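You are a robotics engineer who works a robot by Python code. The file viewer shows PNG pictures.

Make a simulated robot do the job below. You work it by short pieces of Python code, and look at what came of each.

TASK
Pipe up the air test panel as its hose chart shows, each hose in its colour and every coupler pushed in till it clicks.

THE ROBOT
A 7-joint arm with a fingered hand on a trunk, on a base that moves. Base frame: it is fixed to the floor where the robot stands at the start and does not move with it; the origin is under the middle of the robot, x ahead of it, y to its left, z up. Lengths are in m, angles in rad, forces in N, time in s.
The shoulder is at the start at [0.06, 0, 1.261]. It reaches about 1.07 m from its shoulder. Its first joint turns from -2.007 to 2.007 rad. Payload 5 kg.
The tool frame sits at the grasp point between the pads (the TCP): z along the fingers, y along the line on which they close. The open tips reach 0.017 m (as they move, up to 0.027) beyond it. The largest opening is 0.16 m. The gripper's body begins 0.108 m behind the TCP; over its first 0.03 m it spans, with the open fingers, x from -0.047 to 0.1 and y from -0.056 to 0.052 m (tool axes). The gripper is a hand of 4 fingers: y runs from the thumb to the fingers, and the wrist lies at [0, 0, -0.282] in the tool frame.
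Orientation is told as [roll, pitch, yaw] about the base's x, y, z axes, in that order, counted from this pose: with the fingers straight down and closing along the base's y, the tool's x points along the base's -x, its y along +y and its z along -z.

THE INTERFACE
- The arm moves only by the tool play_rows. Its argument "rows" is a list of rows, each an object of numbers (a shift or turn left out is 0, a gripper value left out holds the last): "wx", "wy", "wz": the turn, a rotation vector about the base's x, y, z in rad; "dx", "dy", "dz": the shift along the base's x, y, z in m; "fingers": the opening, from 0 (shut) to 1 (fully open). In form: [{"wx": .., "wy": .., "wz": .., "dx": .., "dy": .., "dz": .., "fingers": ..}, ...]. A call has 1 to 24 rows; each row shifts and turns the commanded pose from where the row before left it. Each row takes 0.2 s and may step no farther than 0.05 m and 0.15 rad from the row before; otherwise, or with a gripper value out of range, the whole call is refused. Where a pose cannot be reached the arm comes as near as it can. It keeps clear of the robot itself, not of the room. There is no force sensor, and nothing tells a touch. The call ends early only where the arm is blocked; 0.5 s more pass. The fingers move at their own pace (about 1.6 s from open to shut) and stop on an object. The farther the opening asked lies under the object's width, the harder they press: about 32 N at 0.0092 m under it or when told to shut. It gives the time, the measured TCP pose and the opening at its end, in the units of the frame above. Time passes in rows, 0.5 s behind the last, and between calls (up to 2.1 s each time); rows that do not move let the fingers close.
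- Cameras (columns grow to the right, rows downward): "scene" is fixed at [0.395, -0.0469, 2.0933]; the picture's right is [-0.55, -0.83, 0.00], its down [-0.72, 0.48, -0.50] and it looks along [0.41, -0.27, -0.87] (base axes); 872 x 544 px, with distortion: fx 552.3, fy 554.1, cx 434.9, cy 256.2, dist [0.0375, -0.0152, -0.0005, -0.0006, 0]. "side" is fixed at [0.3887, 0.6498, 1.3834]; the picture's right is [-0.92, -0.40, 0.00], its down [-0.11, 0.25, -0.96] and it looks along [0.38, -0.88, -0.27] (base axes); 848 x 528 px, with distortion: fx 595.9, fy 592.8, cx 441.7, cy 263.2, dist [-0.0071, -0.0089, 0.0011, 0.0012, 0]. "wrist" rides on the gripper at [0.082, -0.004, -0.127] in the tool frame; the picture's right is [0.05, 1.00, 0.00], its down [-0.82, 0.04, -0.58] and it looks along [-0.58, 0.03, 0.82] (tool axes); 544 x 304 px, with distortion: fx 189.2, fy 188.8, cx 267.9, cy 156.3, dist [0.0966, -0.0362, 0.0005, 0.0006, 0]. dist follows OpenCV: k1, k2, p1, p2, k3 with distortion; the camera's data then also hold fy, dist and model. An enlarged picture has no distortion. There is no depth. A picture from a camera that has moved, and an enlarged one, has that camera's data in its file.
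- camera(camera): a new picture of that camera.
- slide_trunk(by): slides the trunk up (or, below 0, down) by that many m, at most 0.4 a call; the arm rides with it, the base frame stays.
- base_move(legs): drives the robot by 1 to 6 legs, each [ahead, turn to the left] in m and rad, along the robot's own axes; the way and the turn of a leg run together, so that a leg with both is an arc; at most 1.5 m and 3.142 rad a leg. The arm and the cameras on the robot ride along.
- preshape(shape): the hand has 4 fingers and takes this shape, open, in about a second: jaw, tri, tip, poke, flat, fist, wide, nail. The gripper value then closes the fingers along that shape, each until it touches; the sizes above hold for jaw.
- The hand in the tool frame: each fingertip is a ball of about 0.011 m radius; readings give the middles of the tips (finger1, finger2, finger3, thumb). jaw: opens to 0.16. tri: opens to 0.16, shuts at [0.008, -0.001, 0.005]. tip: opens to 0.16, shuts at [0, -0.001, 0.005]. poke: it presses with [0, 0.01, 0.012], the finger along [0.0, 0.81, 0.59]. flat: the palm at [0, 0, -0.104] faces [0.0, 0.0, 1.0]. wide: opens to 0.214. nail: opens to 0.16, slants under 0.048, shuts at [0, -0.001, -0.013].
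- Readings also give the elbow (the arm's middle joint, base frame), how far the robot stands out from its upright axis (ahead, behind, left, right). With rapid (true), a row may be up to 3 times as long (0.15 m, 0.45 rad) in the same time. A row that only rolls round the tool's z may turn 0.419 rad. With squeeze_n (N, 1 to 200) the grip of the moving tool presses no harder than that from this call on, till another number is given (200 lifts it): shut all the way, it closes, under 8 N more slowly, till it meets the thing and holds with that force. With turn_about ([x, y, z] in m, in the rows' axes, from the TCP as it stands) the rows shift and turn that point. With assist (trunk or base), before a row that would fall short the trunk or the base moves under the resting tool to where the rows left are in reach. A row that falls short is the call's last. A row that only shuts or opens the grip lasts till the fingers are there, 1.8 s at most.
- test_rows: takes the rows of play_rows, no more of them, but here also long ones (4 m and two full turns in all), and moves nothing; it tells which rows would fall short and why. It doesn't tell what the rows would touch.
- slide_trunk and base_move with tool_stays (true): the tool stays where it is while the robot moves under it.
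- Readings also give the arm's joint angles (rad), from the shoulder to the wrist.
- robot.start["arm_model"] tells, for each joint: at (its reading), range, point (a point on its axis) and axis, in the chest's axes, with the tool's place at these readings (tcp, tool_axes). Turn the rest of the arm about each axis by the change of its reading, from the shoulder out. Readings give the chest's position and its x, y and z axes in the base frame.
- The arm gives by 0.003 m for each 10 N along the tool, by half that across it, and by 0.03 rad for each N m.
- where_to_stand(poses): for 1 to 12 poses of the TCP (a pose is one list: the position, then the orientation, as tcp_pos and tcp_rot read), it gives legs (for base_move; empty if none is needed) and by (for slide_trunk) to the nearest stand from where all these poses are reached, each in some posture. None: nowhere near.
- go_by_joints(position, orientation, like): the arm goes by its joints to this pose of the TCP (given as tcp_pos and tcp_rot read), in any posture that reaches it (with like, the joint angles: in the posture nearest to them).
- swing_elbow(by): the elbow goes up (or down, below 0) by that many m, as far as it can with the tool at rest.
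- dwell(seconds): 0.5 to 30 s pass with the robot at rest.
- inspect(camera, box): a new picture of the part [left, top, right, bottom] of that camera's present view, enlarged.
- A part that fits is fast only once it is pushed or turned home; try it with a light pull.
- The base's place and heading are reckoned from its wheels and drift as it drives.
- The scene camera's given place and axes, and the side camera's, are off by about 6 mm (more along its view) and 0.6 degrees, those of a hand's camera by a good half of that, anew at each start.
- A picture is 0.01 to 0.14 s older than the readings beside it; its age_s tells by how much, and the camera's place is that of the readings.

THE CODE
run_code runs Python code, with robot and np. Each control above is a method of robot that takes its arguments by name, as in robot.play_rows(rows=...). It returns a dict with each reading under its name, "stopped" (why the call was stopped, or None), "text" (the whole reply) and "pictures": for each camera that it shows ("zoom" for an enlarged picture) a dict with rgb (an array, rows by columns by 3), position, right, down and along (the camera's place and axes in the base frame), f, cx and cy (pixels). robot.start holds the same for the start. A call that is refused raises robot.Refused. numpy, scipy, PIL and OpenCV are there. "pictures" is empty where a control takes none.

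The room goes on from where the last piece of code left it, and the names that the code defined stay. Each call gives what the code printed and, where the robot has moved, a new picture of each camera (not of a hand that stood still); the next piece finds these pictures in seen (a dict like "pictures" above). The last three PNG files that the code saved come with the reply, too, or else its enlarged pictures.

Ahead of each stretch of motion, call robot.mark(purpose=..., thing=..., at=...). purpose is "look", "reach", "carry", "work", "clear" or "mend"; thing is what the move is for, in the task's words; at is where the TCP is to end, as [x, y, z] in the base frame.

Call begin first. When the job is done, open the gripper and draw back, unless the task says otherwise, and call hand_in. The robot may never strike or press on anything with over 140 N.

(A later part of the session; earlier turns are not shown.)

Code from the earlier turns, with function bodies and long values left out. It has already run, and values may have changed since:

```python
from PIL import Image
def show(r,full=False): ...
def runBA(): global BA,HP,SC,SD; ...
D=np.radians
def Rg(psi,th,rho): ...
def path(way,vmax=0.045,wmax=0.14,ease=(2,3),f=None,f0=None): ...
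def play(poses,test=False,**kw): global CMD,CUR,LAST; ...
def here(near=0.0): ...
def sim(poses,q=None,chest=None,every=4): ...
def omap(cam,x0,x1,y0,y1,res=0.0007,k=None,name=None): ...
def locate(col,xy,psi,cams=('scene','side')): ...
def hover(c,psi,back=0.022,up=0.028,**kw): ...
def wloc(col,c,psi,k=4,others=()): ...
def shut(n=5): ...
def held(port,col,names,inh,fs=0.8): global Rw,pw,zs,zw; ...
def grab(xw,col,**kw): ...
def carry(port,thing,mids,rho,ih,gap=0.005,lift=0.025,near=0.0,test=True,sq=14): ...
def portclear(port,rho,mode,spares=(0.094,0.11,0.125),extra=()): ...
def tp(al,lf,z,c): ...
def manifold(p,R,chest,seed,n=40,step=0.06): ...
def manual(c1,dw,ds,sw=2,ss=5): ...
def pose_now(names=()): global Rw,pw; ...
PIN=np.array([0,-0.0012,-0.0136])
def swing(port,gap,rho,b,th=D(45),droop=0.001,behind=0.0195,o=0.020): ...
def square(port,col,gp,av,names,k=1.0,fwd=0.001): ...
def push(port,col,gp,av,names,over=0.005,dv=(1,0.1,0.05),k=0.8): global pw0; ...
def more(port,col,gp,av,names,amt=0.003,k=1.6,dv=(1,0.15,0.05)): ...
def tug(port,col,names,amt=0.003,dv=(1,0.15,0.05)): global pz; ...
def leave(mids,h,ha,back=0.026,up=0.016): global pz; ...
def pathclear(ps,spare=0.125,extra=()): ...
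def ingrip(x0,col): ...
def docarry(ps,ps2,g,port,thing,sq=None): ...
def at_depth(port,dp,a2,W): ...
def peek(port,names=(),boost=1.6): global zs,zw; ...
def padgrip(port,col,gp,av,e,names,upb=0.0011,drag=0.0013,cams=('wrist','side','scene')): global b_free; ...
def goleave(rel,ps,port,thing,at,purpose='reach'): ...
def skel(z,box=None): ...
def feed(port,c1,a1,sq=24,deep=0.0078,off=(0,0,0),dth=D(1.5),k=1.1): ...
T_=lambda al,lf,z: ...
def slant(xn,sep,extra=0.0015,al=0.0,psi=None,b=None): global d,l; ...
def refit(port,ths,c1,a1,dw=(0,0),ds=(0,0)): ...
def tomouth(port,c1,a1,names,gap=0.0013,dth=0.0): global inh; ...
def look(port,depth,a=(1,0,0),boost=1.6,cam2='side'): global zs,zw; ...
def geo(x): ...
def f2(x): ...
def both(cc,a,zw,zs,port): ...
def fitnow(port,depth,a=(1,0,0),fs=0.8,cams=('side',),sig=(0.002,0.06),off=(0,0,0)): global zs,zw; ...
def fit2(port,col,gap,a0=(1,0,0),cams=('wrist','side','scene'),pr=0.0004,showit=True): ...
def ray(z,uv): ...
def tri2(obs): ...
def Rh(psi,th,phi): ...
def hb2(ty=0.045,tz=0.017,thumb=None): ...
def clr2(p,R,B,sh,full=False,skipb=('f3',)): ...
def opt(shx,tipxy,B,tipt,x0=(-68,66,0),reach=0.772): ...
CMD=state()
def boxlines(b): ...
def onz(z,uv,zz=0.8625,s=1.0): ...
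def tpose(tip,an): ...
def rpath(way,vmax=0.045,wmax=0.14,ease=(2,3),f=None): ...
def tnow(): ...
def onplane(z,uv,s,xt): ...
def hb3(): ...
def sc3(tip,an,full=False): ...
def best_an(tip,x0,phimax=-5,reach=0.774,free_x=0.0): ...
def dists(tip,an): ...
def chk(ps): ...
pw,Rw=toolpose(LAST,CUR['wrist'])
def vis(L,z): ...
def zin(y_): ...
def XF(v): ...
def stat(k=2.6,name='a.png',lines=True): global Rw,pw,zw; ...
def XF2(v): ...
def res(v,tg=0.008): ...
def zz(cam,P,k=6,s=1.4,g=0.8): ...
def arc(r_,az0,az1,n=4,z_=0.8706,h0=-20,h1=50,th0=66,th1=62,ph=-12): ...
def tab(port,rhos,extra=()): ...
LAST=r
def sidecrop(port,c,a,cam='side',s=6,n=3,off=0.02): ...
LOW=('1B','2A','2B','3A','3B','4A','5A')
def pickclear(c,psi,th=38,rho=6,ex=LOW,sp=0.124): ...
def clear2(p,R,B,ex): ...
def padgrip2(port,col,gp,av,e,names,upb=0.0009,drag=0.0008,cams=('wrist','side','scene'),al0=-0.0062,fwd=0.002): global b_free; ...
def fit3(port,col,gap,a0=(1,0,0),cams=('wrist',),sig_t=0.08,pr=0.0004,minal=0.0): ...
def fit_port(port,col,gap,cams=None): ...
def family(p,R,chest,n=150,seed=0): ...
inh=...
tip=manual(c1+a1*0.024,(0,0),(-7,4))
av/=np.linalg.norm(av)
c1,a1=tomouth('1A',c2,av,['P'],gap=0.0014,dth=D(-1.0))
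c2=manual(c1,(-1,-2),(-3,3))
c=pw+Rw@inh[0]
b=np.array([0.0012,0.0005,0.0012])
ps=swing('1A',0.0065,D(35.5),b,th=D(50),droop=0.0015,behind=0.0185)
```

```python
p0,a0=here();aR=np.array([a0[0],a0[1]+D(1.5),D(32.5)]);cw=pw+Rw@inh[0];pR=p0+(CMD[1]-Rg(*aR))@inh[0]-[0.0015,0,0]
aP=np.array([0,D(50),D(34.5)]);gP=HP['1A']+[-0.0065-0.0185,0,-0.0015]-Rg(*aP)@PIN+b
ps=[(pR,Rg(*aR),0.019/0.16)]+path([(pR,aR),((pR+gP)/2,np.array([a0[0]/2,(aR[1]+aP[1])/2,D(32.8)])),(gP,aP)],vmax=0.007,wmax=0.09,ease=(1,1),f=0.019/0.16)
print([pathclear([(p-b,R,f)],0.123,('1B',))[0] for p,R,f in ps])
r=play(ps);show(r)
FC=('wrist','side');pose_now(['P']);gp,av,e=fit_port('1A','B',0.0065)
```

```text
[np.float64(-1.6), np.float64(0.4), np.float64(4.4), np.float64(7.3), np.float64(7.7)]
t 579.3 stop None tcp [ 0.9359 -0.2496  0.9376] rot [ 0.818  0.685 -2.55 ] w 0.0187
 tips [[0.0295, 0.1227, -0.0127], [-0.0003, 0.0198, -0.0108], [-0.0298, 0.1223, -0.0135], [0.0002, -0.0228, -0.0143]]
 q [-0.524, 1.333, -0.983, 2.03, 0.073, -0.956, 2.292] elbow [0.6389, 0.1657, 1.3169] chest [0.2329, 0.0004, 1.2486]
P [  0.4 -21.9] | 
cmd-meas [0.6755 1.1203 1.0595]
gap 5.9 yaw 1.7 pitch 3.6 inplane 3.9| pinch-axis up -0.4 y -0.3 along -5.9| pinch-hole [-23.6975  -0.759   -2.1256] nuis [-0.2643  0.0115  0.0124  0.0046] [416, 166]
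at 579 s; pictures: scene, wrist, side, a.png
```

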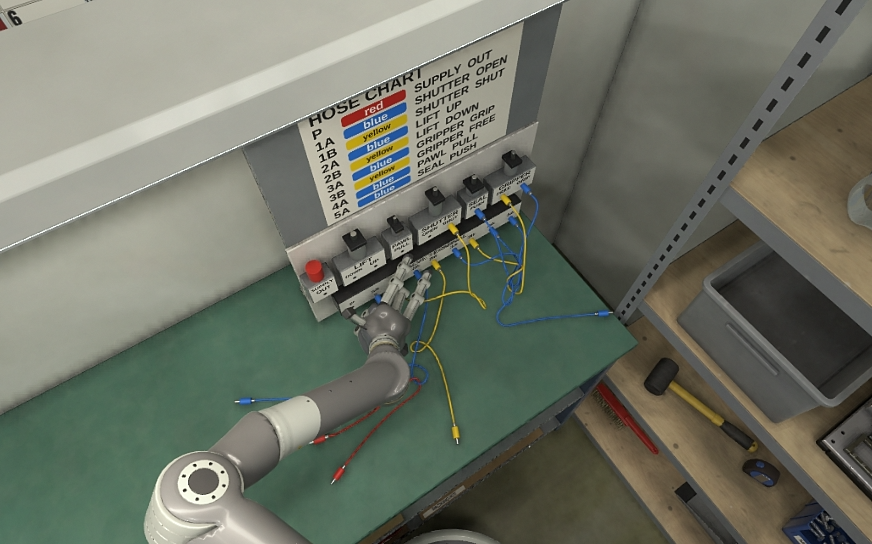

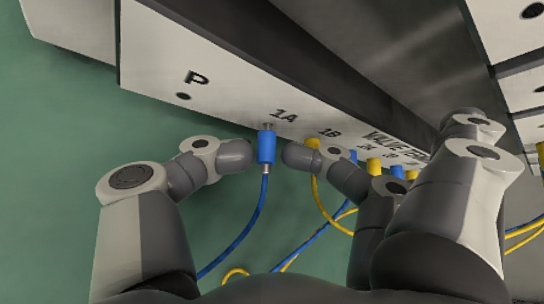

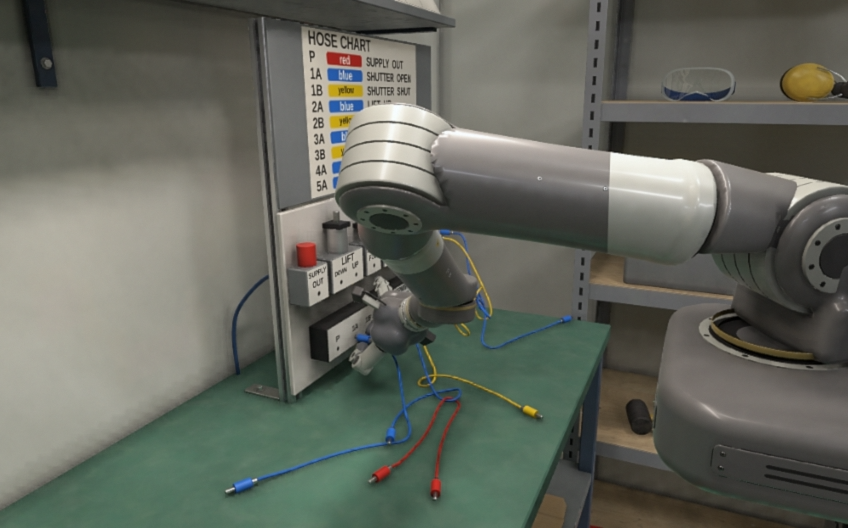

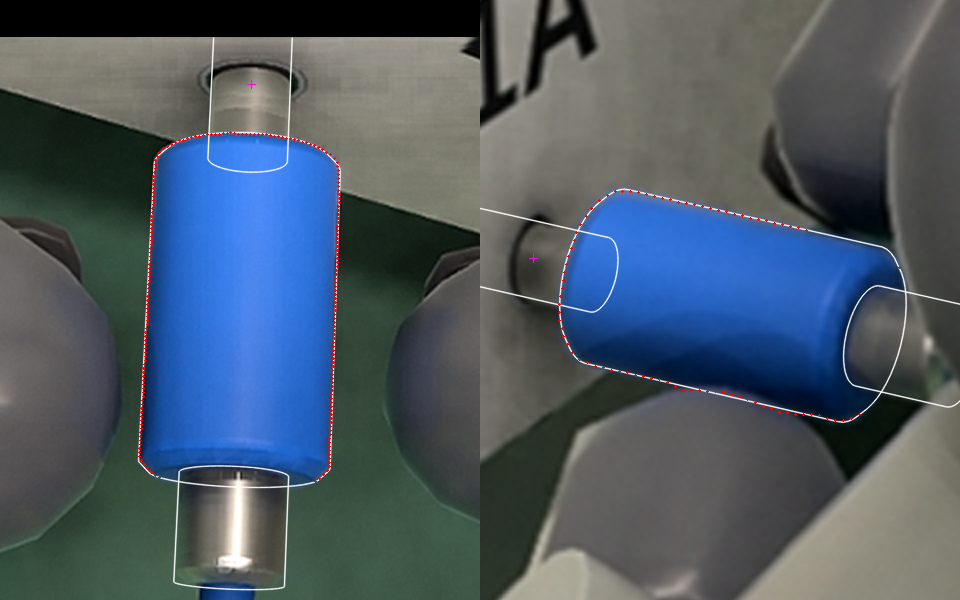

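```python
gp,av,e=padgrip2('1A','B',gp,av,e,['P'],upb=0.0008,drag=0.0005)
Image.open('a.png').save('b.png')
u=np.cross(Rw[:,1],[1,0,0])
if np.linalg.norm(av[1:])<D(3.5) and abs(e@u)<0.0018:
    gp,av,e=push('1A','B',gp,av,['P'],over=0.008,dv=(1,0.06,0.03),k=0.6)
```

```text
t 580.9 stop None tcp [ 0.9345 -0.2485  0.9382] rot [ 0.817  0.686 -2.553] w 0.0082
 tips [[0.0301, 0.1064, -0.0022], [0.0004, 0.0144, -0.0126], [-0.0303, 0.1066, -0.001], [-0.0006, -0.0158, -0.0144]]
 q [-0.525, 1.328, -0.983, 2.032, 0.068, -0.951, 2.29] elbow [0.6377, 0.1636, 1.3201] chest [0.2326, 0.0004, 1.2485]
P [ -1.2 -11.7] | 
cmd-meas [2.7606 1.3158 2.1586]
gap 5.9 yaw 2.1 pitch 0.8 inplane 1.9| pinch-axis up 0.8 y -0.3 along -6.9| pinch-hole [-24.8141  -0.3471   0.1065] nuis [-0.0606 -0.0514  0.0633 -0.0951] [216, 82]
t 581.9 stop None tcp [ 0.9433 -0.248   0.9394] rot [ 0.817  0.686 -2.557] w 0.0087
 tips [[0.03, 0.094, 0.0055], [0.0004, 0.0144, -0.0126], [-0.0295, 0.0951, 0.0053], [0.0, -0.0167, -0.0164]]
 q [-0.527, 1.333, -0.988, 2.009, 0.051, -0.923, 2.3] elbow [0.6385, 0.1654, 1.3198] chest [0.2324, -0.0002, 1.2467]

cmd-meas [6.2215 1.9187 0.5609]
hand moved [9.4595 0.7811 2.2205]
gap -2.2 yaw 0.7 pitch -1.1 inplane -0.5| pinch-axis up 2.9 y 0.1 along -6.1| pinch-hole [-15.8902   1.3556   2.7965] nuis [ 0.7286 -1.2367  1.3009  0.0687] [225, 68]
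at 582 s; pictures: scene, wrist, side, b.png, a.png
```

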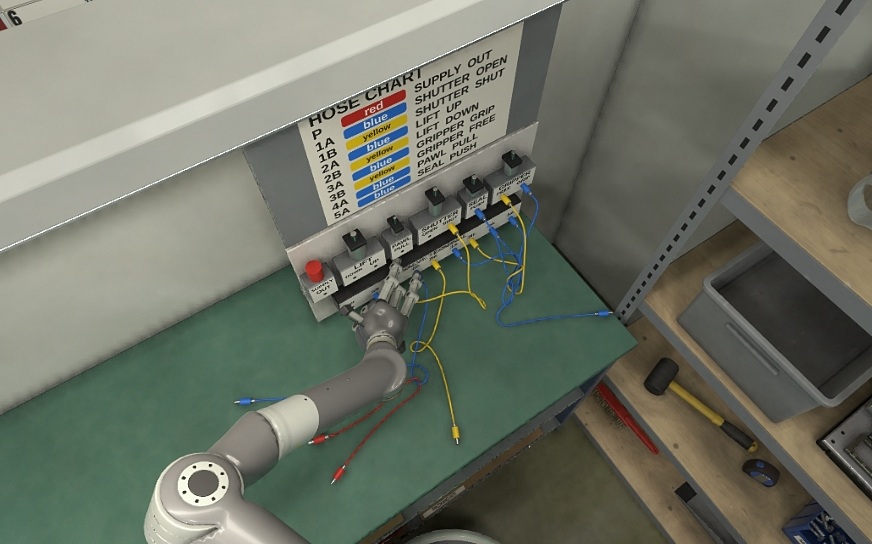

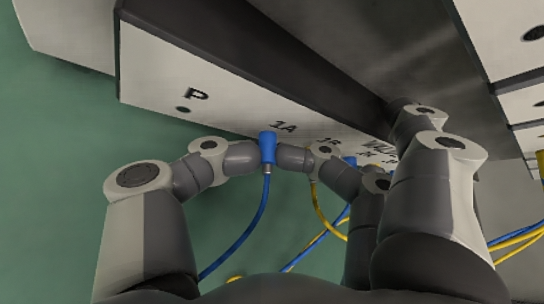

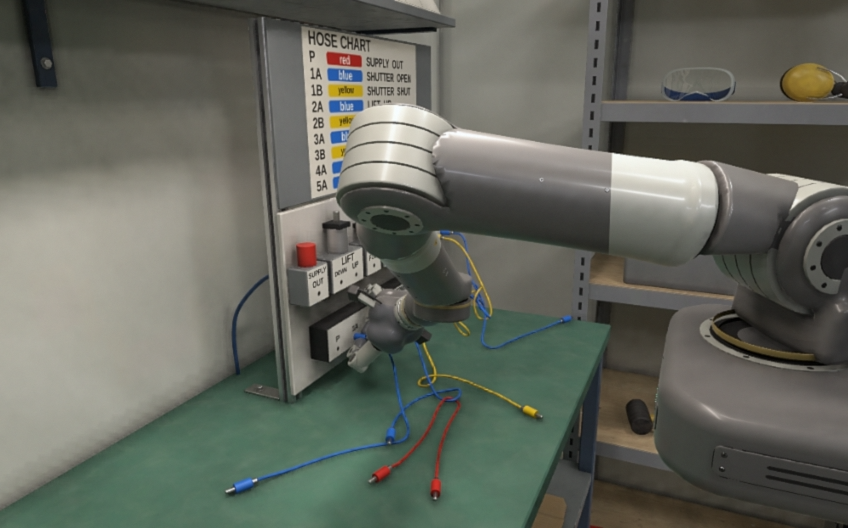

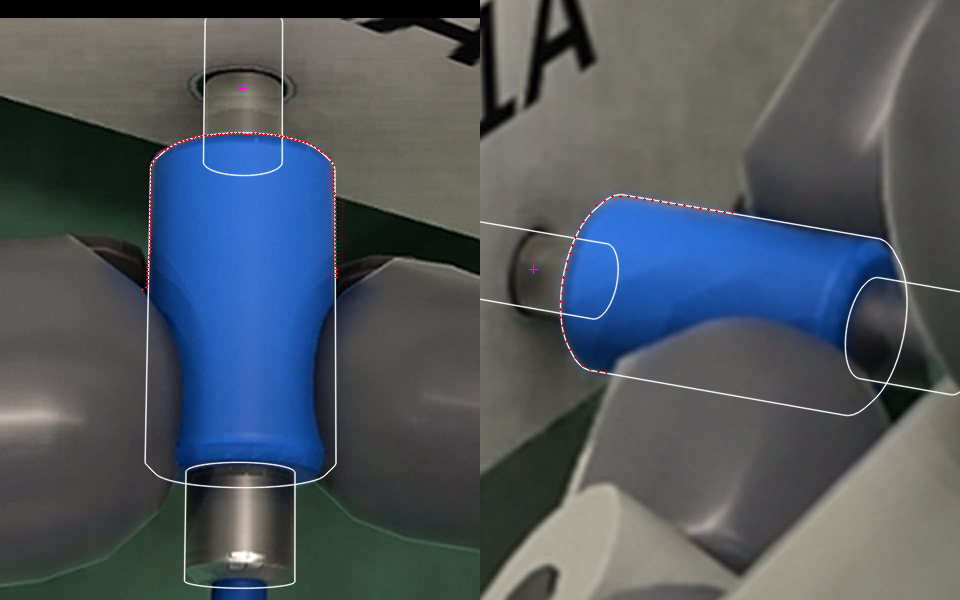

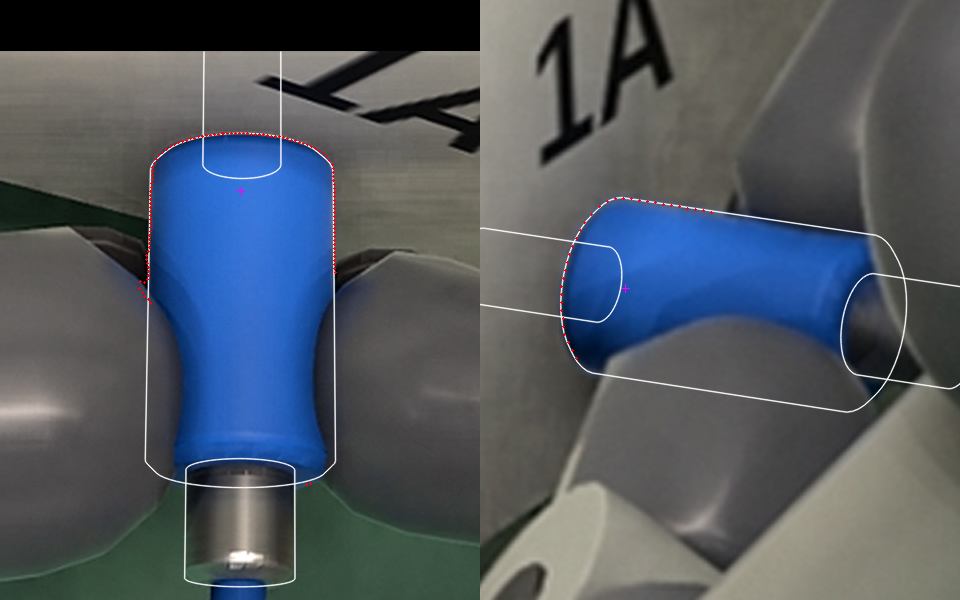

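```python
pose_now(['P','DOWN','UP']);gp,av,e=fit_port('1A','B',0.0)
```

```text
cmd-meas [6.2215 1.9187 0.5609]
gap -2.2 yaw 0.7 pitch -1.2 inplane -0.6| pinch-axis up 2.9 y 0.0 along -6.1| pinch-hole [-15.8902   1.3556   2.7965] nuis [ 0.7172 -1.232   1.2953  0.0804] [225, 68]
at 582 s; pictures: a.png
```

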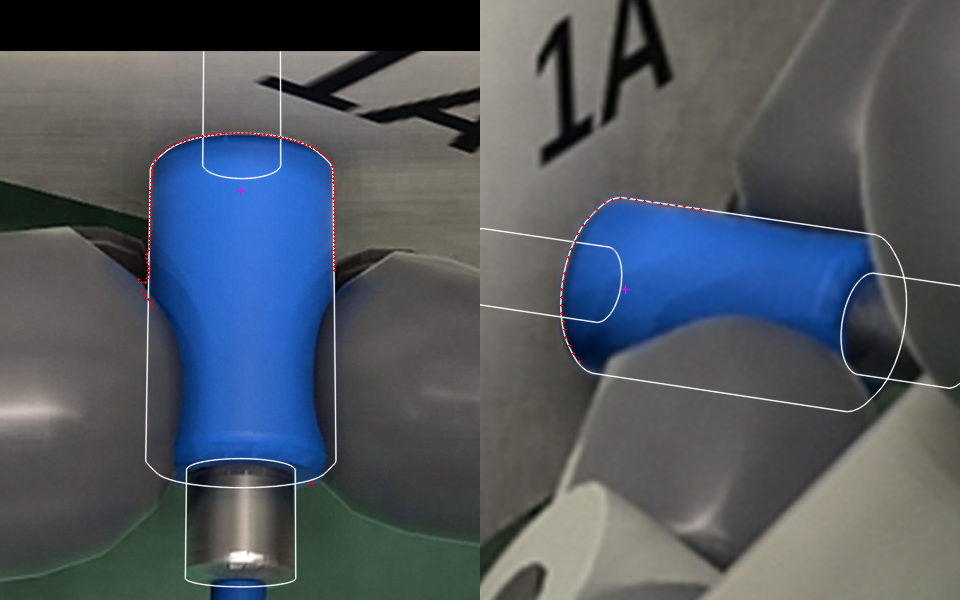

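```python
_=fit3('1A','B',0.0,(1,0,0),('side','scene'),sig_t=0.03)
pw=pw+np.array([-0.0024,-0.0007,-0.002])
gp,av,e=tug('1A','B',['P'],dv=(1,0.06,0.05))
Image.open('a.png').save('c.png')
_=fit3('1A','B',0.0,(1,0,0),('side','scene'),sig_t=0.03)
xB=locate('B',(0.90,0.135),D(55));Image.fromarray(omap('side',0.6,1.05,-0.35,0.25,0.0006)).save('b.png')
```

```text
gap -0.6 yaw 0.2 pitch -0.8 inplane -0.5| pinch-axis up 2.9 y 0.3 along -4.6| pinch-hole [-15.8902   1.3556   2.7965] nuis [ 0.0494 -0.1905  0.0648 -0.0647] [67, 57]
t 582.9 stop None tcp [ 0.9402 -0.2473  0.9388] rot [ 0.82   0.689 -2.551] w 0.0075
 tips [[0.03, 0.094, 0.0055], [-0.0001, 0.0143, -0.0122], [-0.0295, 0.0951, 0.0053], [-0.0004, -0.0159, -0.0142]]
 q [-0.524, 1.328, -0.984, 2.021, 0.065, -0.944, 2.292] elbow [0.6368, 0.1583, 1.3207] chest [0.234, 0.0008, 1.2476]
P [ -5.7 -19.2] | 
cmd-meas [-3.1052 -0.0834  0.6162]
gap -0.7 yaw 0.6 pitch -0.3 inplane 0.1| pinch-axis up 0.5 y -0.6 along -7.3| pinch-hole [-18.6436   0.5333   0.2125] nuis [-0.2127 -0.0202  0.0911 -0.193 ] [221, 80]
gap -0.6 yaw 0.1 pitch -0.6 inplane -0.4| pinch-axis up 0.3 y -0.5 along -7.2| pinch-hole [-18.6436   0.5333   0.2125] nuis [ 0.0705 -0.1934  0.0434 -0.0713] [82, 69]
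coupler [0.894  0.1303 0.8674] 60.33595608337198 2.7936339619532646e-05 [0, 107]
at 583 s; pictures: scene, wrist, side, c.png, a.png, b.png
```

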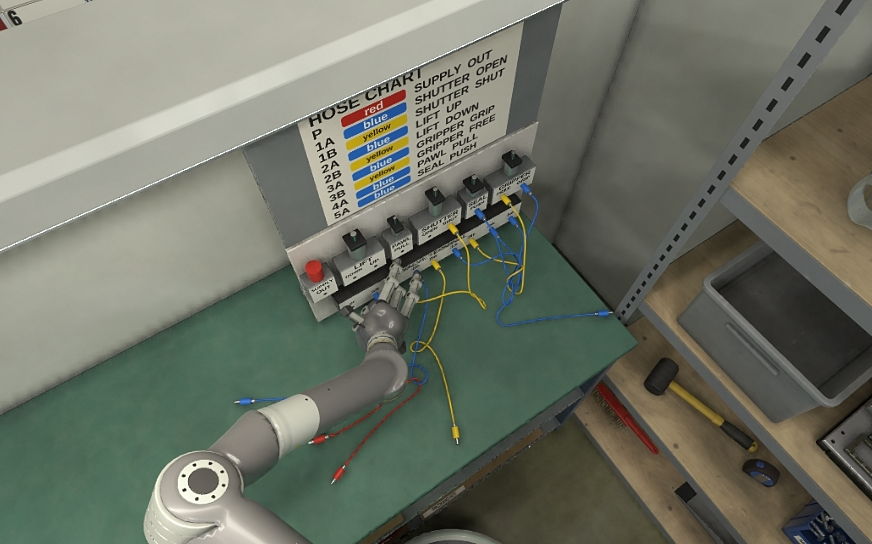

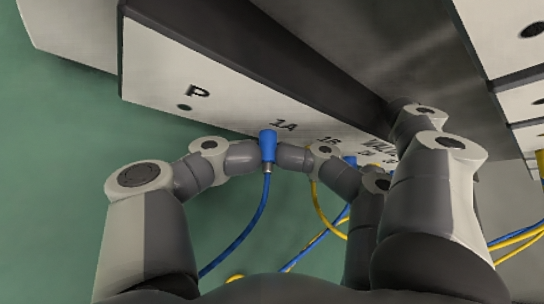

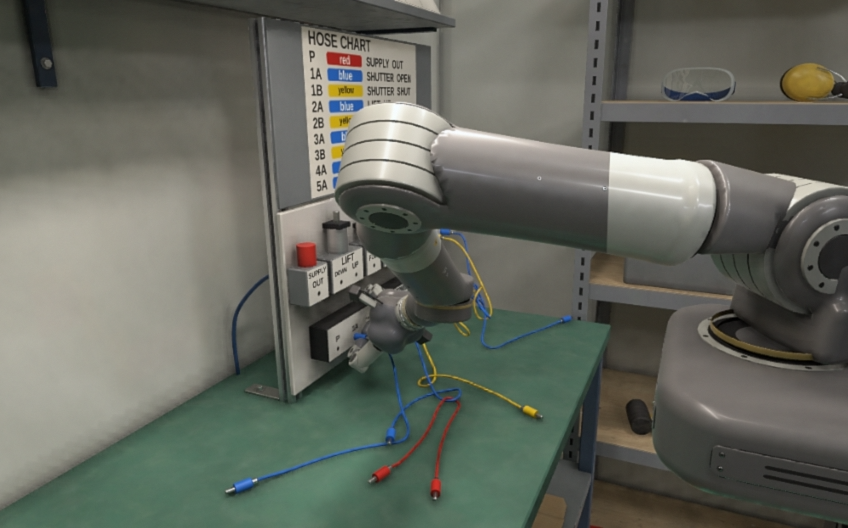

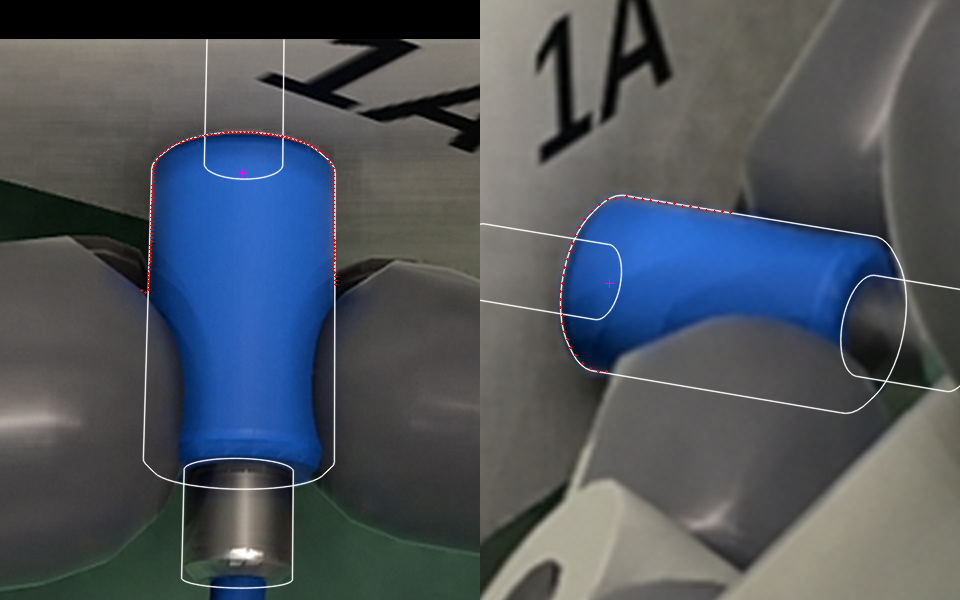

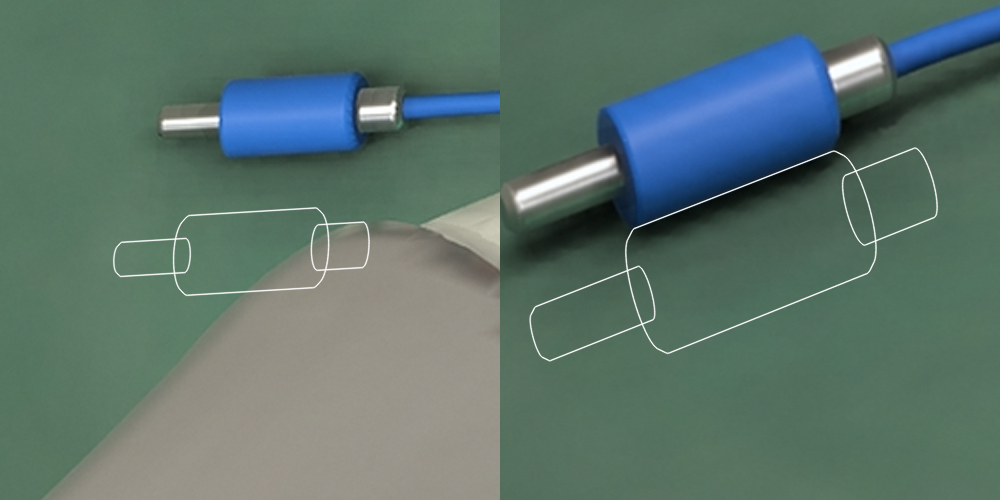

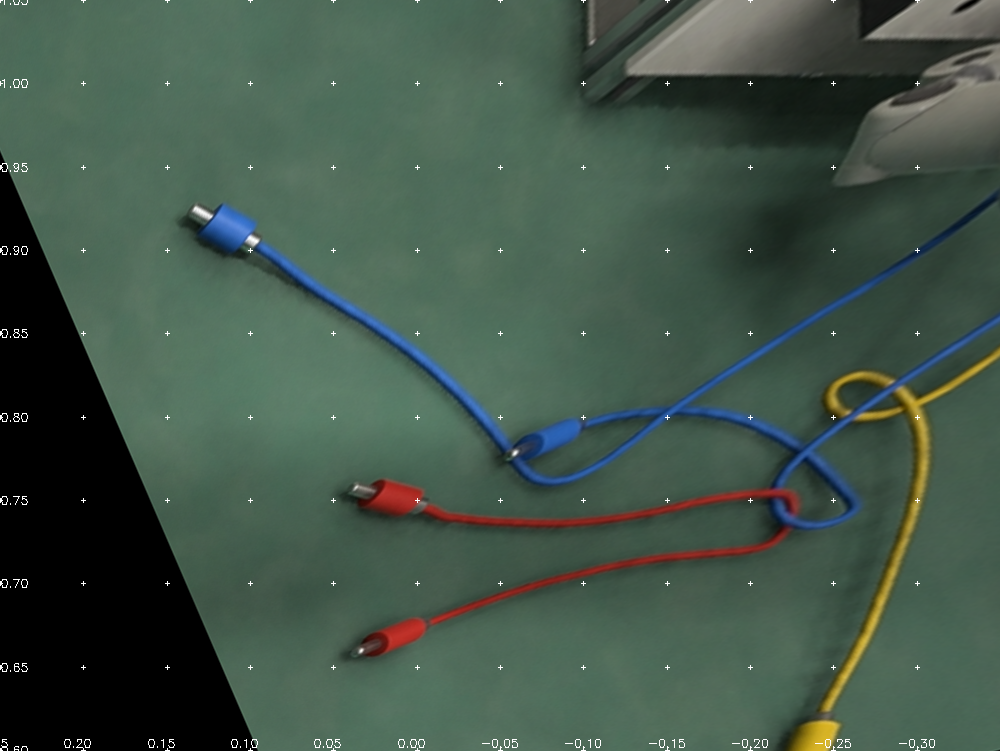

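```python
xB=locate('B',(0.912,0.114),D(58));tab('OPEN',(28,30,32,34,36,38,40,42,44),('SHUT',))
h,ha=hover(xB[:3],xB[3],back=0.016,up=0.026,lat=0.002)
rel,ps=leave([([0.86,-0.17,0.985],[8,46,28]),([0.865,0.03,0.965],[42,40,12])],h,ha)
sim(ps,every=3);print([pathclear([x],0.124,LOW) for x in ps[:6]],pathclear(ps[6:]))
```

```text
coupler [0.913  0.1139 0.8674] 60.090228158735975 0.0002269555627619711 [188, 300]
nail stage (TCP 19 mm out): th 26,32,38 x spare .097,.11,.125
28 [[-5, 5, 2], [-3, 9, 4], [0, 10, 6]]
30 [[-2, 3, 6], [0, 8, 8], [2, 13, 10]]
32 [[0, 2, 5], [3, 7, 11], [5, 11, 14]]
34 [[3, 1, 4], [5, 5, 9], [8, 9, 14]]
36 [[2, -1, 3], [5, 3, 8], [8, 7, 13]]
38 [[1, -2, 1], [4, 2, 6], [6, 5, 11]]
40 [[0, -3, 0], [3, 0, 5], [5, 3, 9]]
42 [[-1, -5, -1], [1, -2, 3], [3, 1, 7]]
44 [[-3, -7, -3], [0, -3, 2], [2, -1, 5]]
pad stage: th 45,52,60,68
28 [[-6, 6, -2], [-2, 7, 0], [1, 9, 3], [3, 10, 6]]
30 [[-3, 8, 2], [0, 10, 4], [4, 11, 6], [3, 10, 9]]
32 [[0, 11, 6], [3, 13, 8], [7, 15, 10], [3, 10, 13]]
34 [[3, 12, 10], [6, 15, 12], [8, 15, 15], [3, 10, 17]]
36 [[5, 9, 13], [8, 13, 17], [8, 15, 19], [3, 10, 19]]
38 [[7, 7, 11], [8, 10, 15], [8, 13, 19], [3, 10, 20]]
40 [[5, 5, 9], [6, 7, 13], [7, 10, 17], [3, 10, 20]]
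42 [[3, 3, 7], [4, 5, 11], [5, 6, 14], [3, 9, 18]]
44 [[1, 0, 5], [2, 2, 9], [3, 4, 12], [3, 6, 16]]
0 [-0.54  1.31 -0.99  2.07  0.06 -0.97  2.29] 0.0 elbow [0.64 0.17 1.33] wrist [ 0.71 -0.14  1.1 ]
3 [-0.67  1.05 -1.03  2.34 -0.16 -1.09  2.33] 0.0 elbow [0.59 0.19 1.42] wrist [ 0.65 -0.1   1.16]
6 [-0.69  0.93 -0.96  2.29 -0.52 -1.18  2.42] 0.0 elbow [0.56 0.18 1.46] wrist [ 0.68 -0.07  1.18]
9 [-0.61  1.03 -0.84  2.02 -0.79 -1.29  2.54] 0.0 elbow [0.59 0.17 1.42] wrist [ 0.76 -0.04  1.14]
11 [-0.56  1.11 -0.8   1.89 -0.83 -1.31  2.57] 0.0 elbow [0.61 0.17 1.4 ] wrist [ 0.8  -0.04  1.12]
[(np.float64(4.6), 0, ('f1', 'pawl')), (np.float64(26.9), 0, ('f1', 'pawl')), (np.float64(50.3), 0, ('f1', 'lift')), (np.float64(48.9), 0, ('f1', 'lift')), (np.float64(34.4), 0, ('f1', 'lift')), (np.float64(18.4), 0, ('f1', 'sup'))] (np.float64(7.8), 0, ('nail1', 'sup'))
at 583 s; pictures: a.png
```

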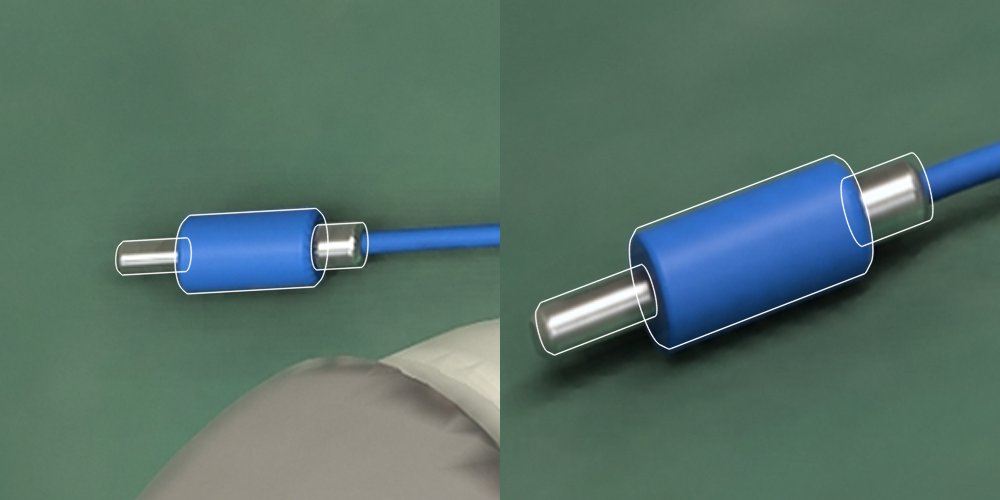

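```python
rel,ps=leave([([0.85,-0.17,0.985],[8,46,28]),([0.845,0.02,0.965],[38,40,12])],h,ha,up=0.012)
print([pathclear([x],0.124,LOW)[0] for x in ps])
goleave(rel,ps,'1A','blue hose coupler (1A) for OPEN',xB[:3])
xw,z=wloc('B',xB[:3],xB[3],3.5)
```

```text
[np.float64(5.4), np.float64(26.9), np.float64(52.6), np.float64(63.4), np.float64(54.1), np.float64(42.6), np.float64(30.9), np.float64(28.4), np.float64(63.0), np.float64(64.2), np.float64(53.2), np.float64(37.1), np.float64(29.0)]
t 586.8 stop None tcp [0.9018 0.1002 0.8946] rot [ 0.133  0.662 -2.016] w 0.0224
 tips [[0.0291, 0.1232, -0.0131], [0.0001, 0.0223, -0.012], [-0.0305, 0.1254, -0.0146], [-0.0005, -0.0242, -0.0143]]
 q [-0.578, 1.117, -0.81, 1.897, -0.808, -1.328, 2.576] elbow [0.61, 0.1753, 1.3923] chest [0.2339, 0.0004, 1.2467]
cmd-meas [ 1.2334 -1.4033  0.4324] [59.7562 38.1294  6.0112]
coupler [0.916  0.1161 0.8674] 60.46306420046037 4.721045837121988e-05 [271]
at 587 s; pictures: scene, wrist, side, a.png
```

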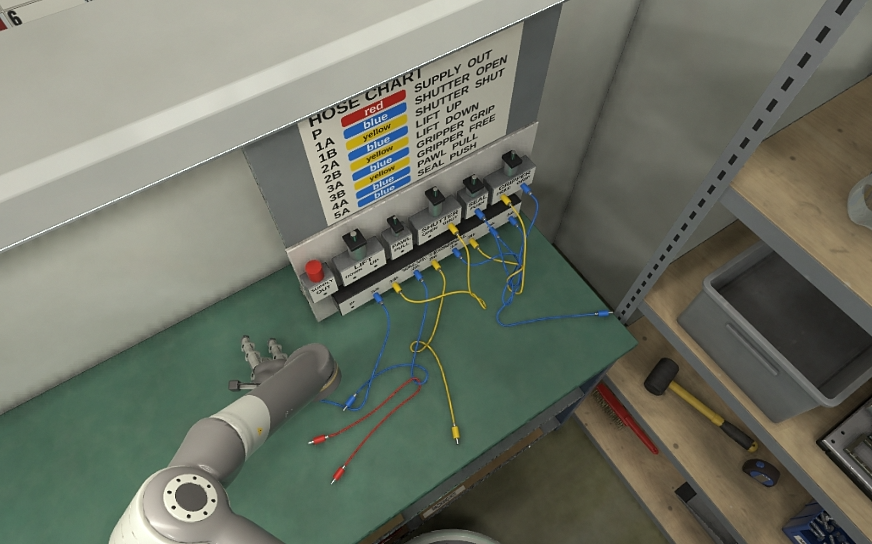

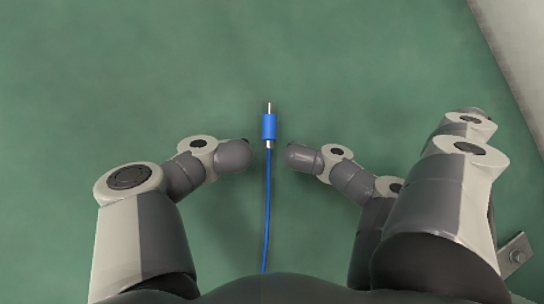

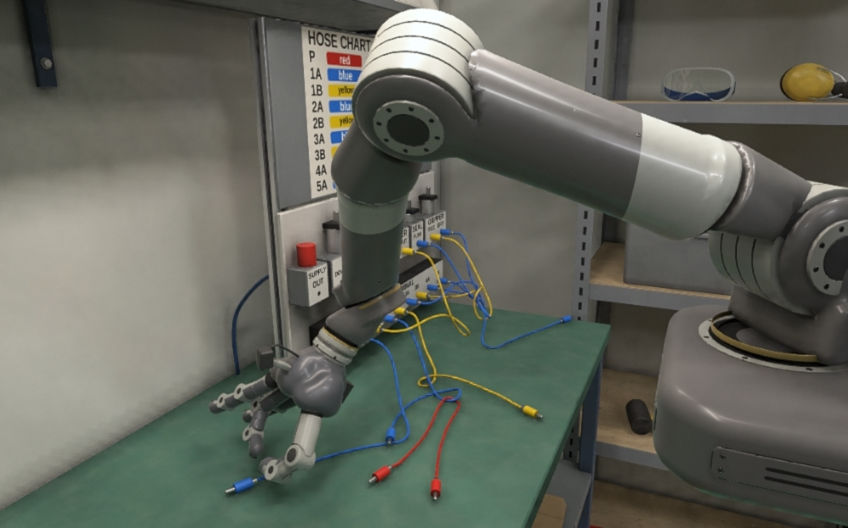

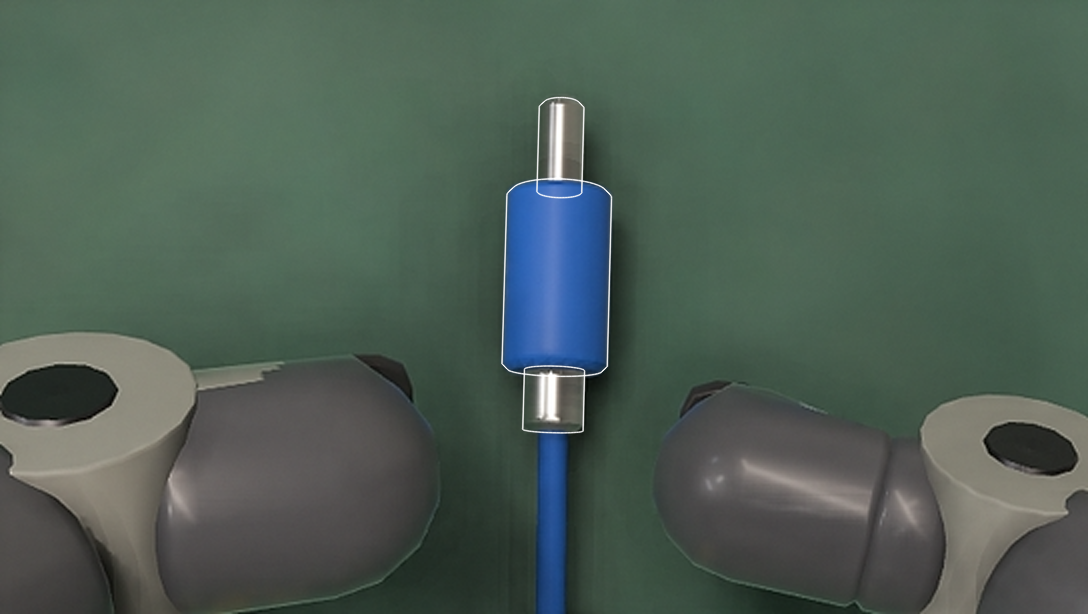

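```python
xw,inh,perp,ax=grab(xw,'B',lat=0.0015,back0=0.008,back=-0.0003,h=0.0056)
if -0.0022<perp<-0.0003 and abs(ax)<0.002 and abs(inh[0][1])<0.0032:
    shut(6);inh=ingrip(xw,'B');print(inh,LAST['fingertips'])
```

```text
q end [-0.5735  1.1813 -0.7765  1.8171 -0.7883 -1.2991  2.5831] 8.971089534079524e-06
t 588.4 stop None tcp [0.9166 0.1147 0.866 ] rot [ 0.132  0.661 -2.006] w 0.023
 tips [[0.0291, 0.1232, -0.0131], [0.0001, 0.0223, -0.012], [-0.0305, 0.1254, -0.0146], [-0.0005, -0.0242, -0.0143]]
 q [-0.571, 1.187, -0.777, 1.815, -0.782, -1.304, 2.585] elbow [0.6184, 0.1783, 1.3655] chest [0.2349, -0.0005, 1.2463]
coupler [0.9161 0.1147 0.8674] 60.42244979215735 6.402386044224196e-05 [330]
in hand mm [ 0.7471 -0.3548 -1.7101] [ 0.7878 -0.0007  0.6159] tcp z 0.8656389258047681 cmd-meas [0.1267 0.3543 1.3934] [60.3836 38.0212  5.923 ]
below TCP mm -1.8073689185896205 ahead mm -0.4644108270894551
width 0.0064 t 589.7
in hand [ 0.558  -2.0743 -1.8151] [ 0.7876 -0.      0.6162]
(array([ 0.0001, -0.0021, -0.0006]), array([0.8286, 0.012 , 0.5598])) [[0.03, 0.117, -0.0083], [0.0004, 0.0128, -0.0124], [-0.0301, 0.1215, -0.0119], [-0.0002, -0.0169, -0.0142]]
at 590 s; pictures: scene, wrist, side, a.png
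```

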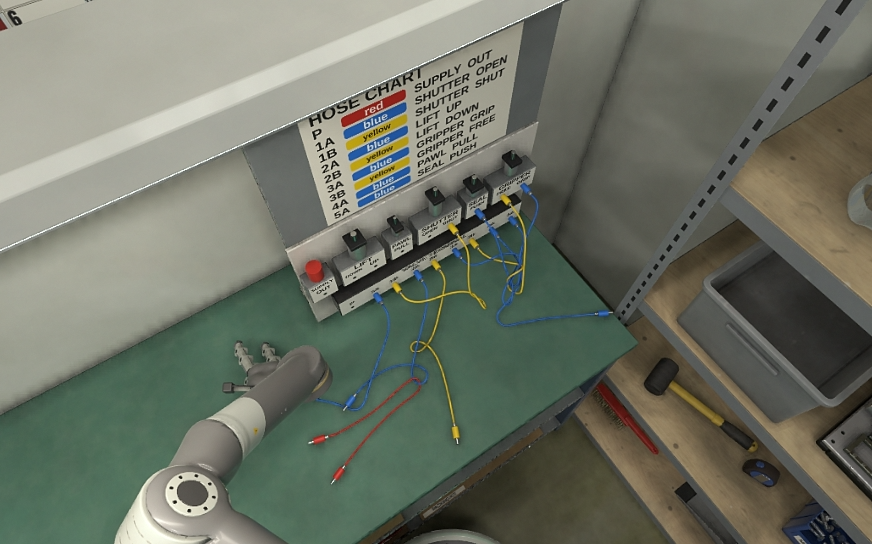

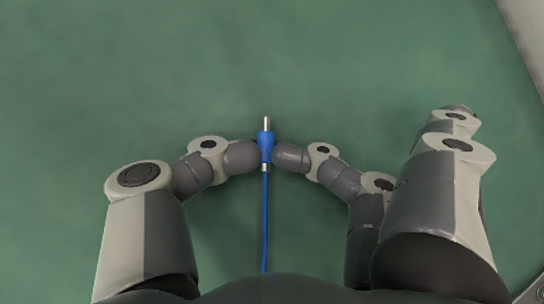

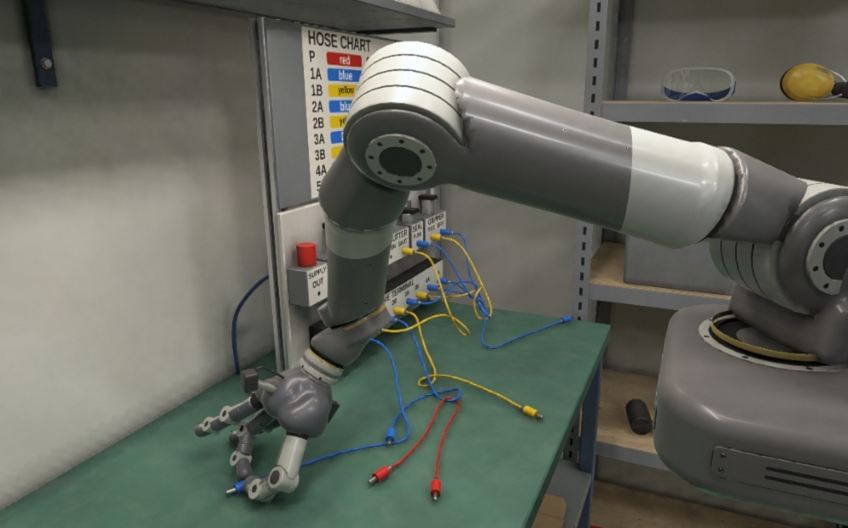

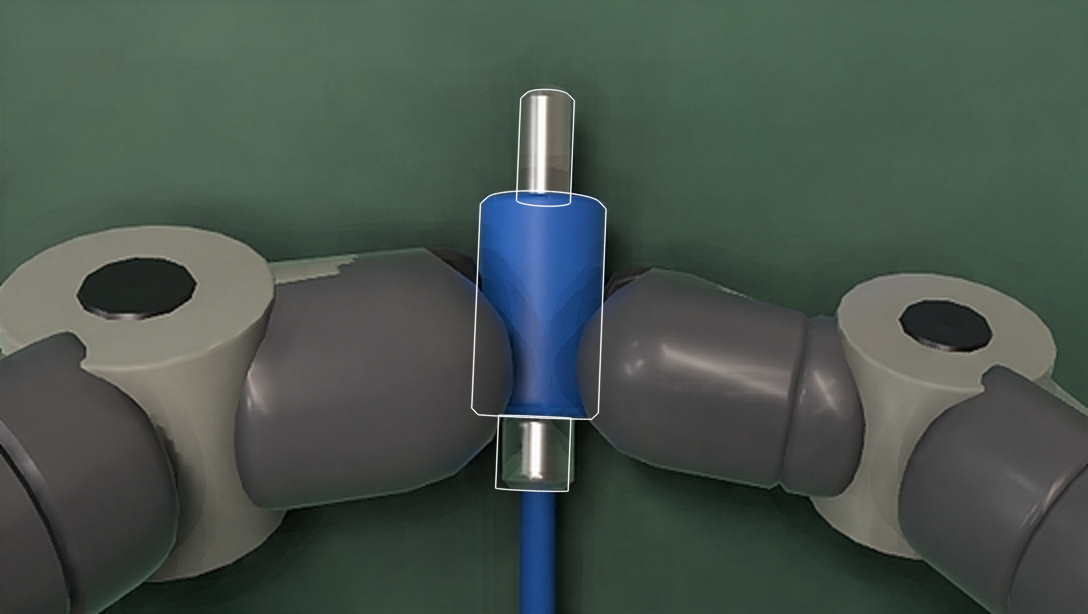

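```python
ps,ps2,g=carry('OPEN','',[([0.865,0.075,1.0],[50,36,14]),([0.835,-0.08,1.12],[25,35,27]),([0.845,-0.30,1.105],[6,34,34])],D(35),inh,near=1.0)
sim(ps+ps2,every=3);print(pathclear(ps[4:]+ps2,0.095,('SHUT',)),pathclear(ps[4:]+ps2,0.112,('SHUT',)))
t=play(ps+ps2,test=True)
if 'every row' in t['text']:
    robot.mark(purpose='carry',thing='blue hose coupler to port OPEN',at=(g+[0.011,0,0]).tolist())
    r=play(ps[:4]);assert not r['stopped'] and r['width']>0.002
    r=play(ps[4:],squeeze_n=9);show(r);assert not r['stopped'] and r['width']>0.002
    r=play(ps2);show(r)
    c1,a1=held('OPEN','B',['PULL'],inh);sidecrop('OPEN',c1,a1)
```

```text
18 5
0 [-0.58  1.16 -0.79  1.83 -0.8  -1.31  2.6 ] 0.0 elbow [0.62 0.18 1.38] wrist [ 0.81 -0.03  1.1 ]
3 [-0.75  0.96 -0.95  2.09 -0.83 -1.23  2.57] 0.0 elbow [0.56 0.2  1.45] wrist [ 0.75 -0.02  1.19]
6 [-1.04  0.76 -1.28  2.33 -0.9  -0.99  2.56] 0.0 elbow [0.47 0.22 1.52] wrist [ 0.67 -0.02  1.28]
9 [-1.11  0.75 -1.5   2.38 -0.99 -0.81  2.61] 0.0 elbow [0.45 0.22 1.53] wrist [ 0.64 -0.06  1.33]
12 [-0.83  0.85 -1.43  2.3  -0.9  -0.79  2.57] 0.0 elbow [0.52 0.19 1.5 ] wrist [ 0.66 -0.13  1.31]
15 [-0.51  0.97 -1.31  2.11 -0.85 -0.78  2.61] 0.0 elbow [0.6  0.13 1.46] wrist [ 0.69 -0.22  1.29]
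18 [-0.35  1.07 -1.22  1.92 -0.87 -0.73  2.68] 0.0 elbow [0.63 0.08 1.42] wrist [ 0.73 -0.26  1.26]
21 [-0.33  1.09 -1.2   1.85 -0.93 -0.69  2.74] 0.0001 elbow [0.64 0.08 1.41] wrist [ 0.76 -0.26  1.26]
22 [-0.33  1.09 -1.2   1.84 -0.94 -0.68  2.75] 0.0 elbow [0.64 0.08 1.41] wrist [ 0.76 -0.26  1.26]
(np.float64(5.9), 18, ('f1', 'shut')) (np.float64(13.7), 18, ('f1', 'cshcap'))
every row is in reach
fingertips at the last pose, as now bent (base frame): [[0.94, -0.478, 1.15], [0.912, -0.401, 1.079], [0.888, -0.5, 1.128], [0.911, -0.375, 1.063]]
t 594.4 stop None tcp [ 0.8808 -0.3973  1.0655] rot [ 0.697  0.466 -2.764] w 0.0042
 tips [[0.0308, 0.0942, 0.004], [0.0004, 0.0123, -0.011], [-0.0297, 0.0948, 0.0044], [0.0, -0.017, -0.0126]]
 q [-0.347, 1.065, -1.227, 1.946, -0.85, -0.744, 2.653] elbow [0.6326, 0.0836, 1.4209] chest [0.2329, 0.0004, 1.2458]
t 596.0 stop None tcp [ 0.9183 -0.3976  1.0634] rot [ 0.701  0.467 -2.761] w 0.0041
 tips [[0.0296, 0.1036, -0.0012], [0.0004, 0.0123, -0.011], [-0.0304, 0.1034, -0.0004], [0.0, -0.017, -0.0126]]
 q [-0.274, 1.004, -1.098, 1.831, -0.969, -0.579, 2.639] elbow [0.6257, 0.057, 1.4368] chest [0.2328, 0.0003, 1.246]
PULL [ 4.3 -5.2] | 
tip-hole mm [-5.8721 -0.3289  0.3215] axis [0.9834 0.1134 0.1417] in hand [-0.4494 -1.9964  0.9482] [0.9174 0.0023 0.398 ] cmd-meas [1.4214 2.0789 1.8245] pnp 0.5
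at 596 s; pictures: scene, wrist, side, a.png, b.png
```

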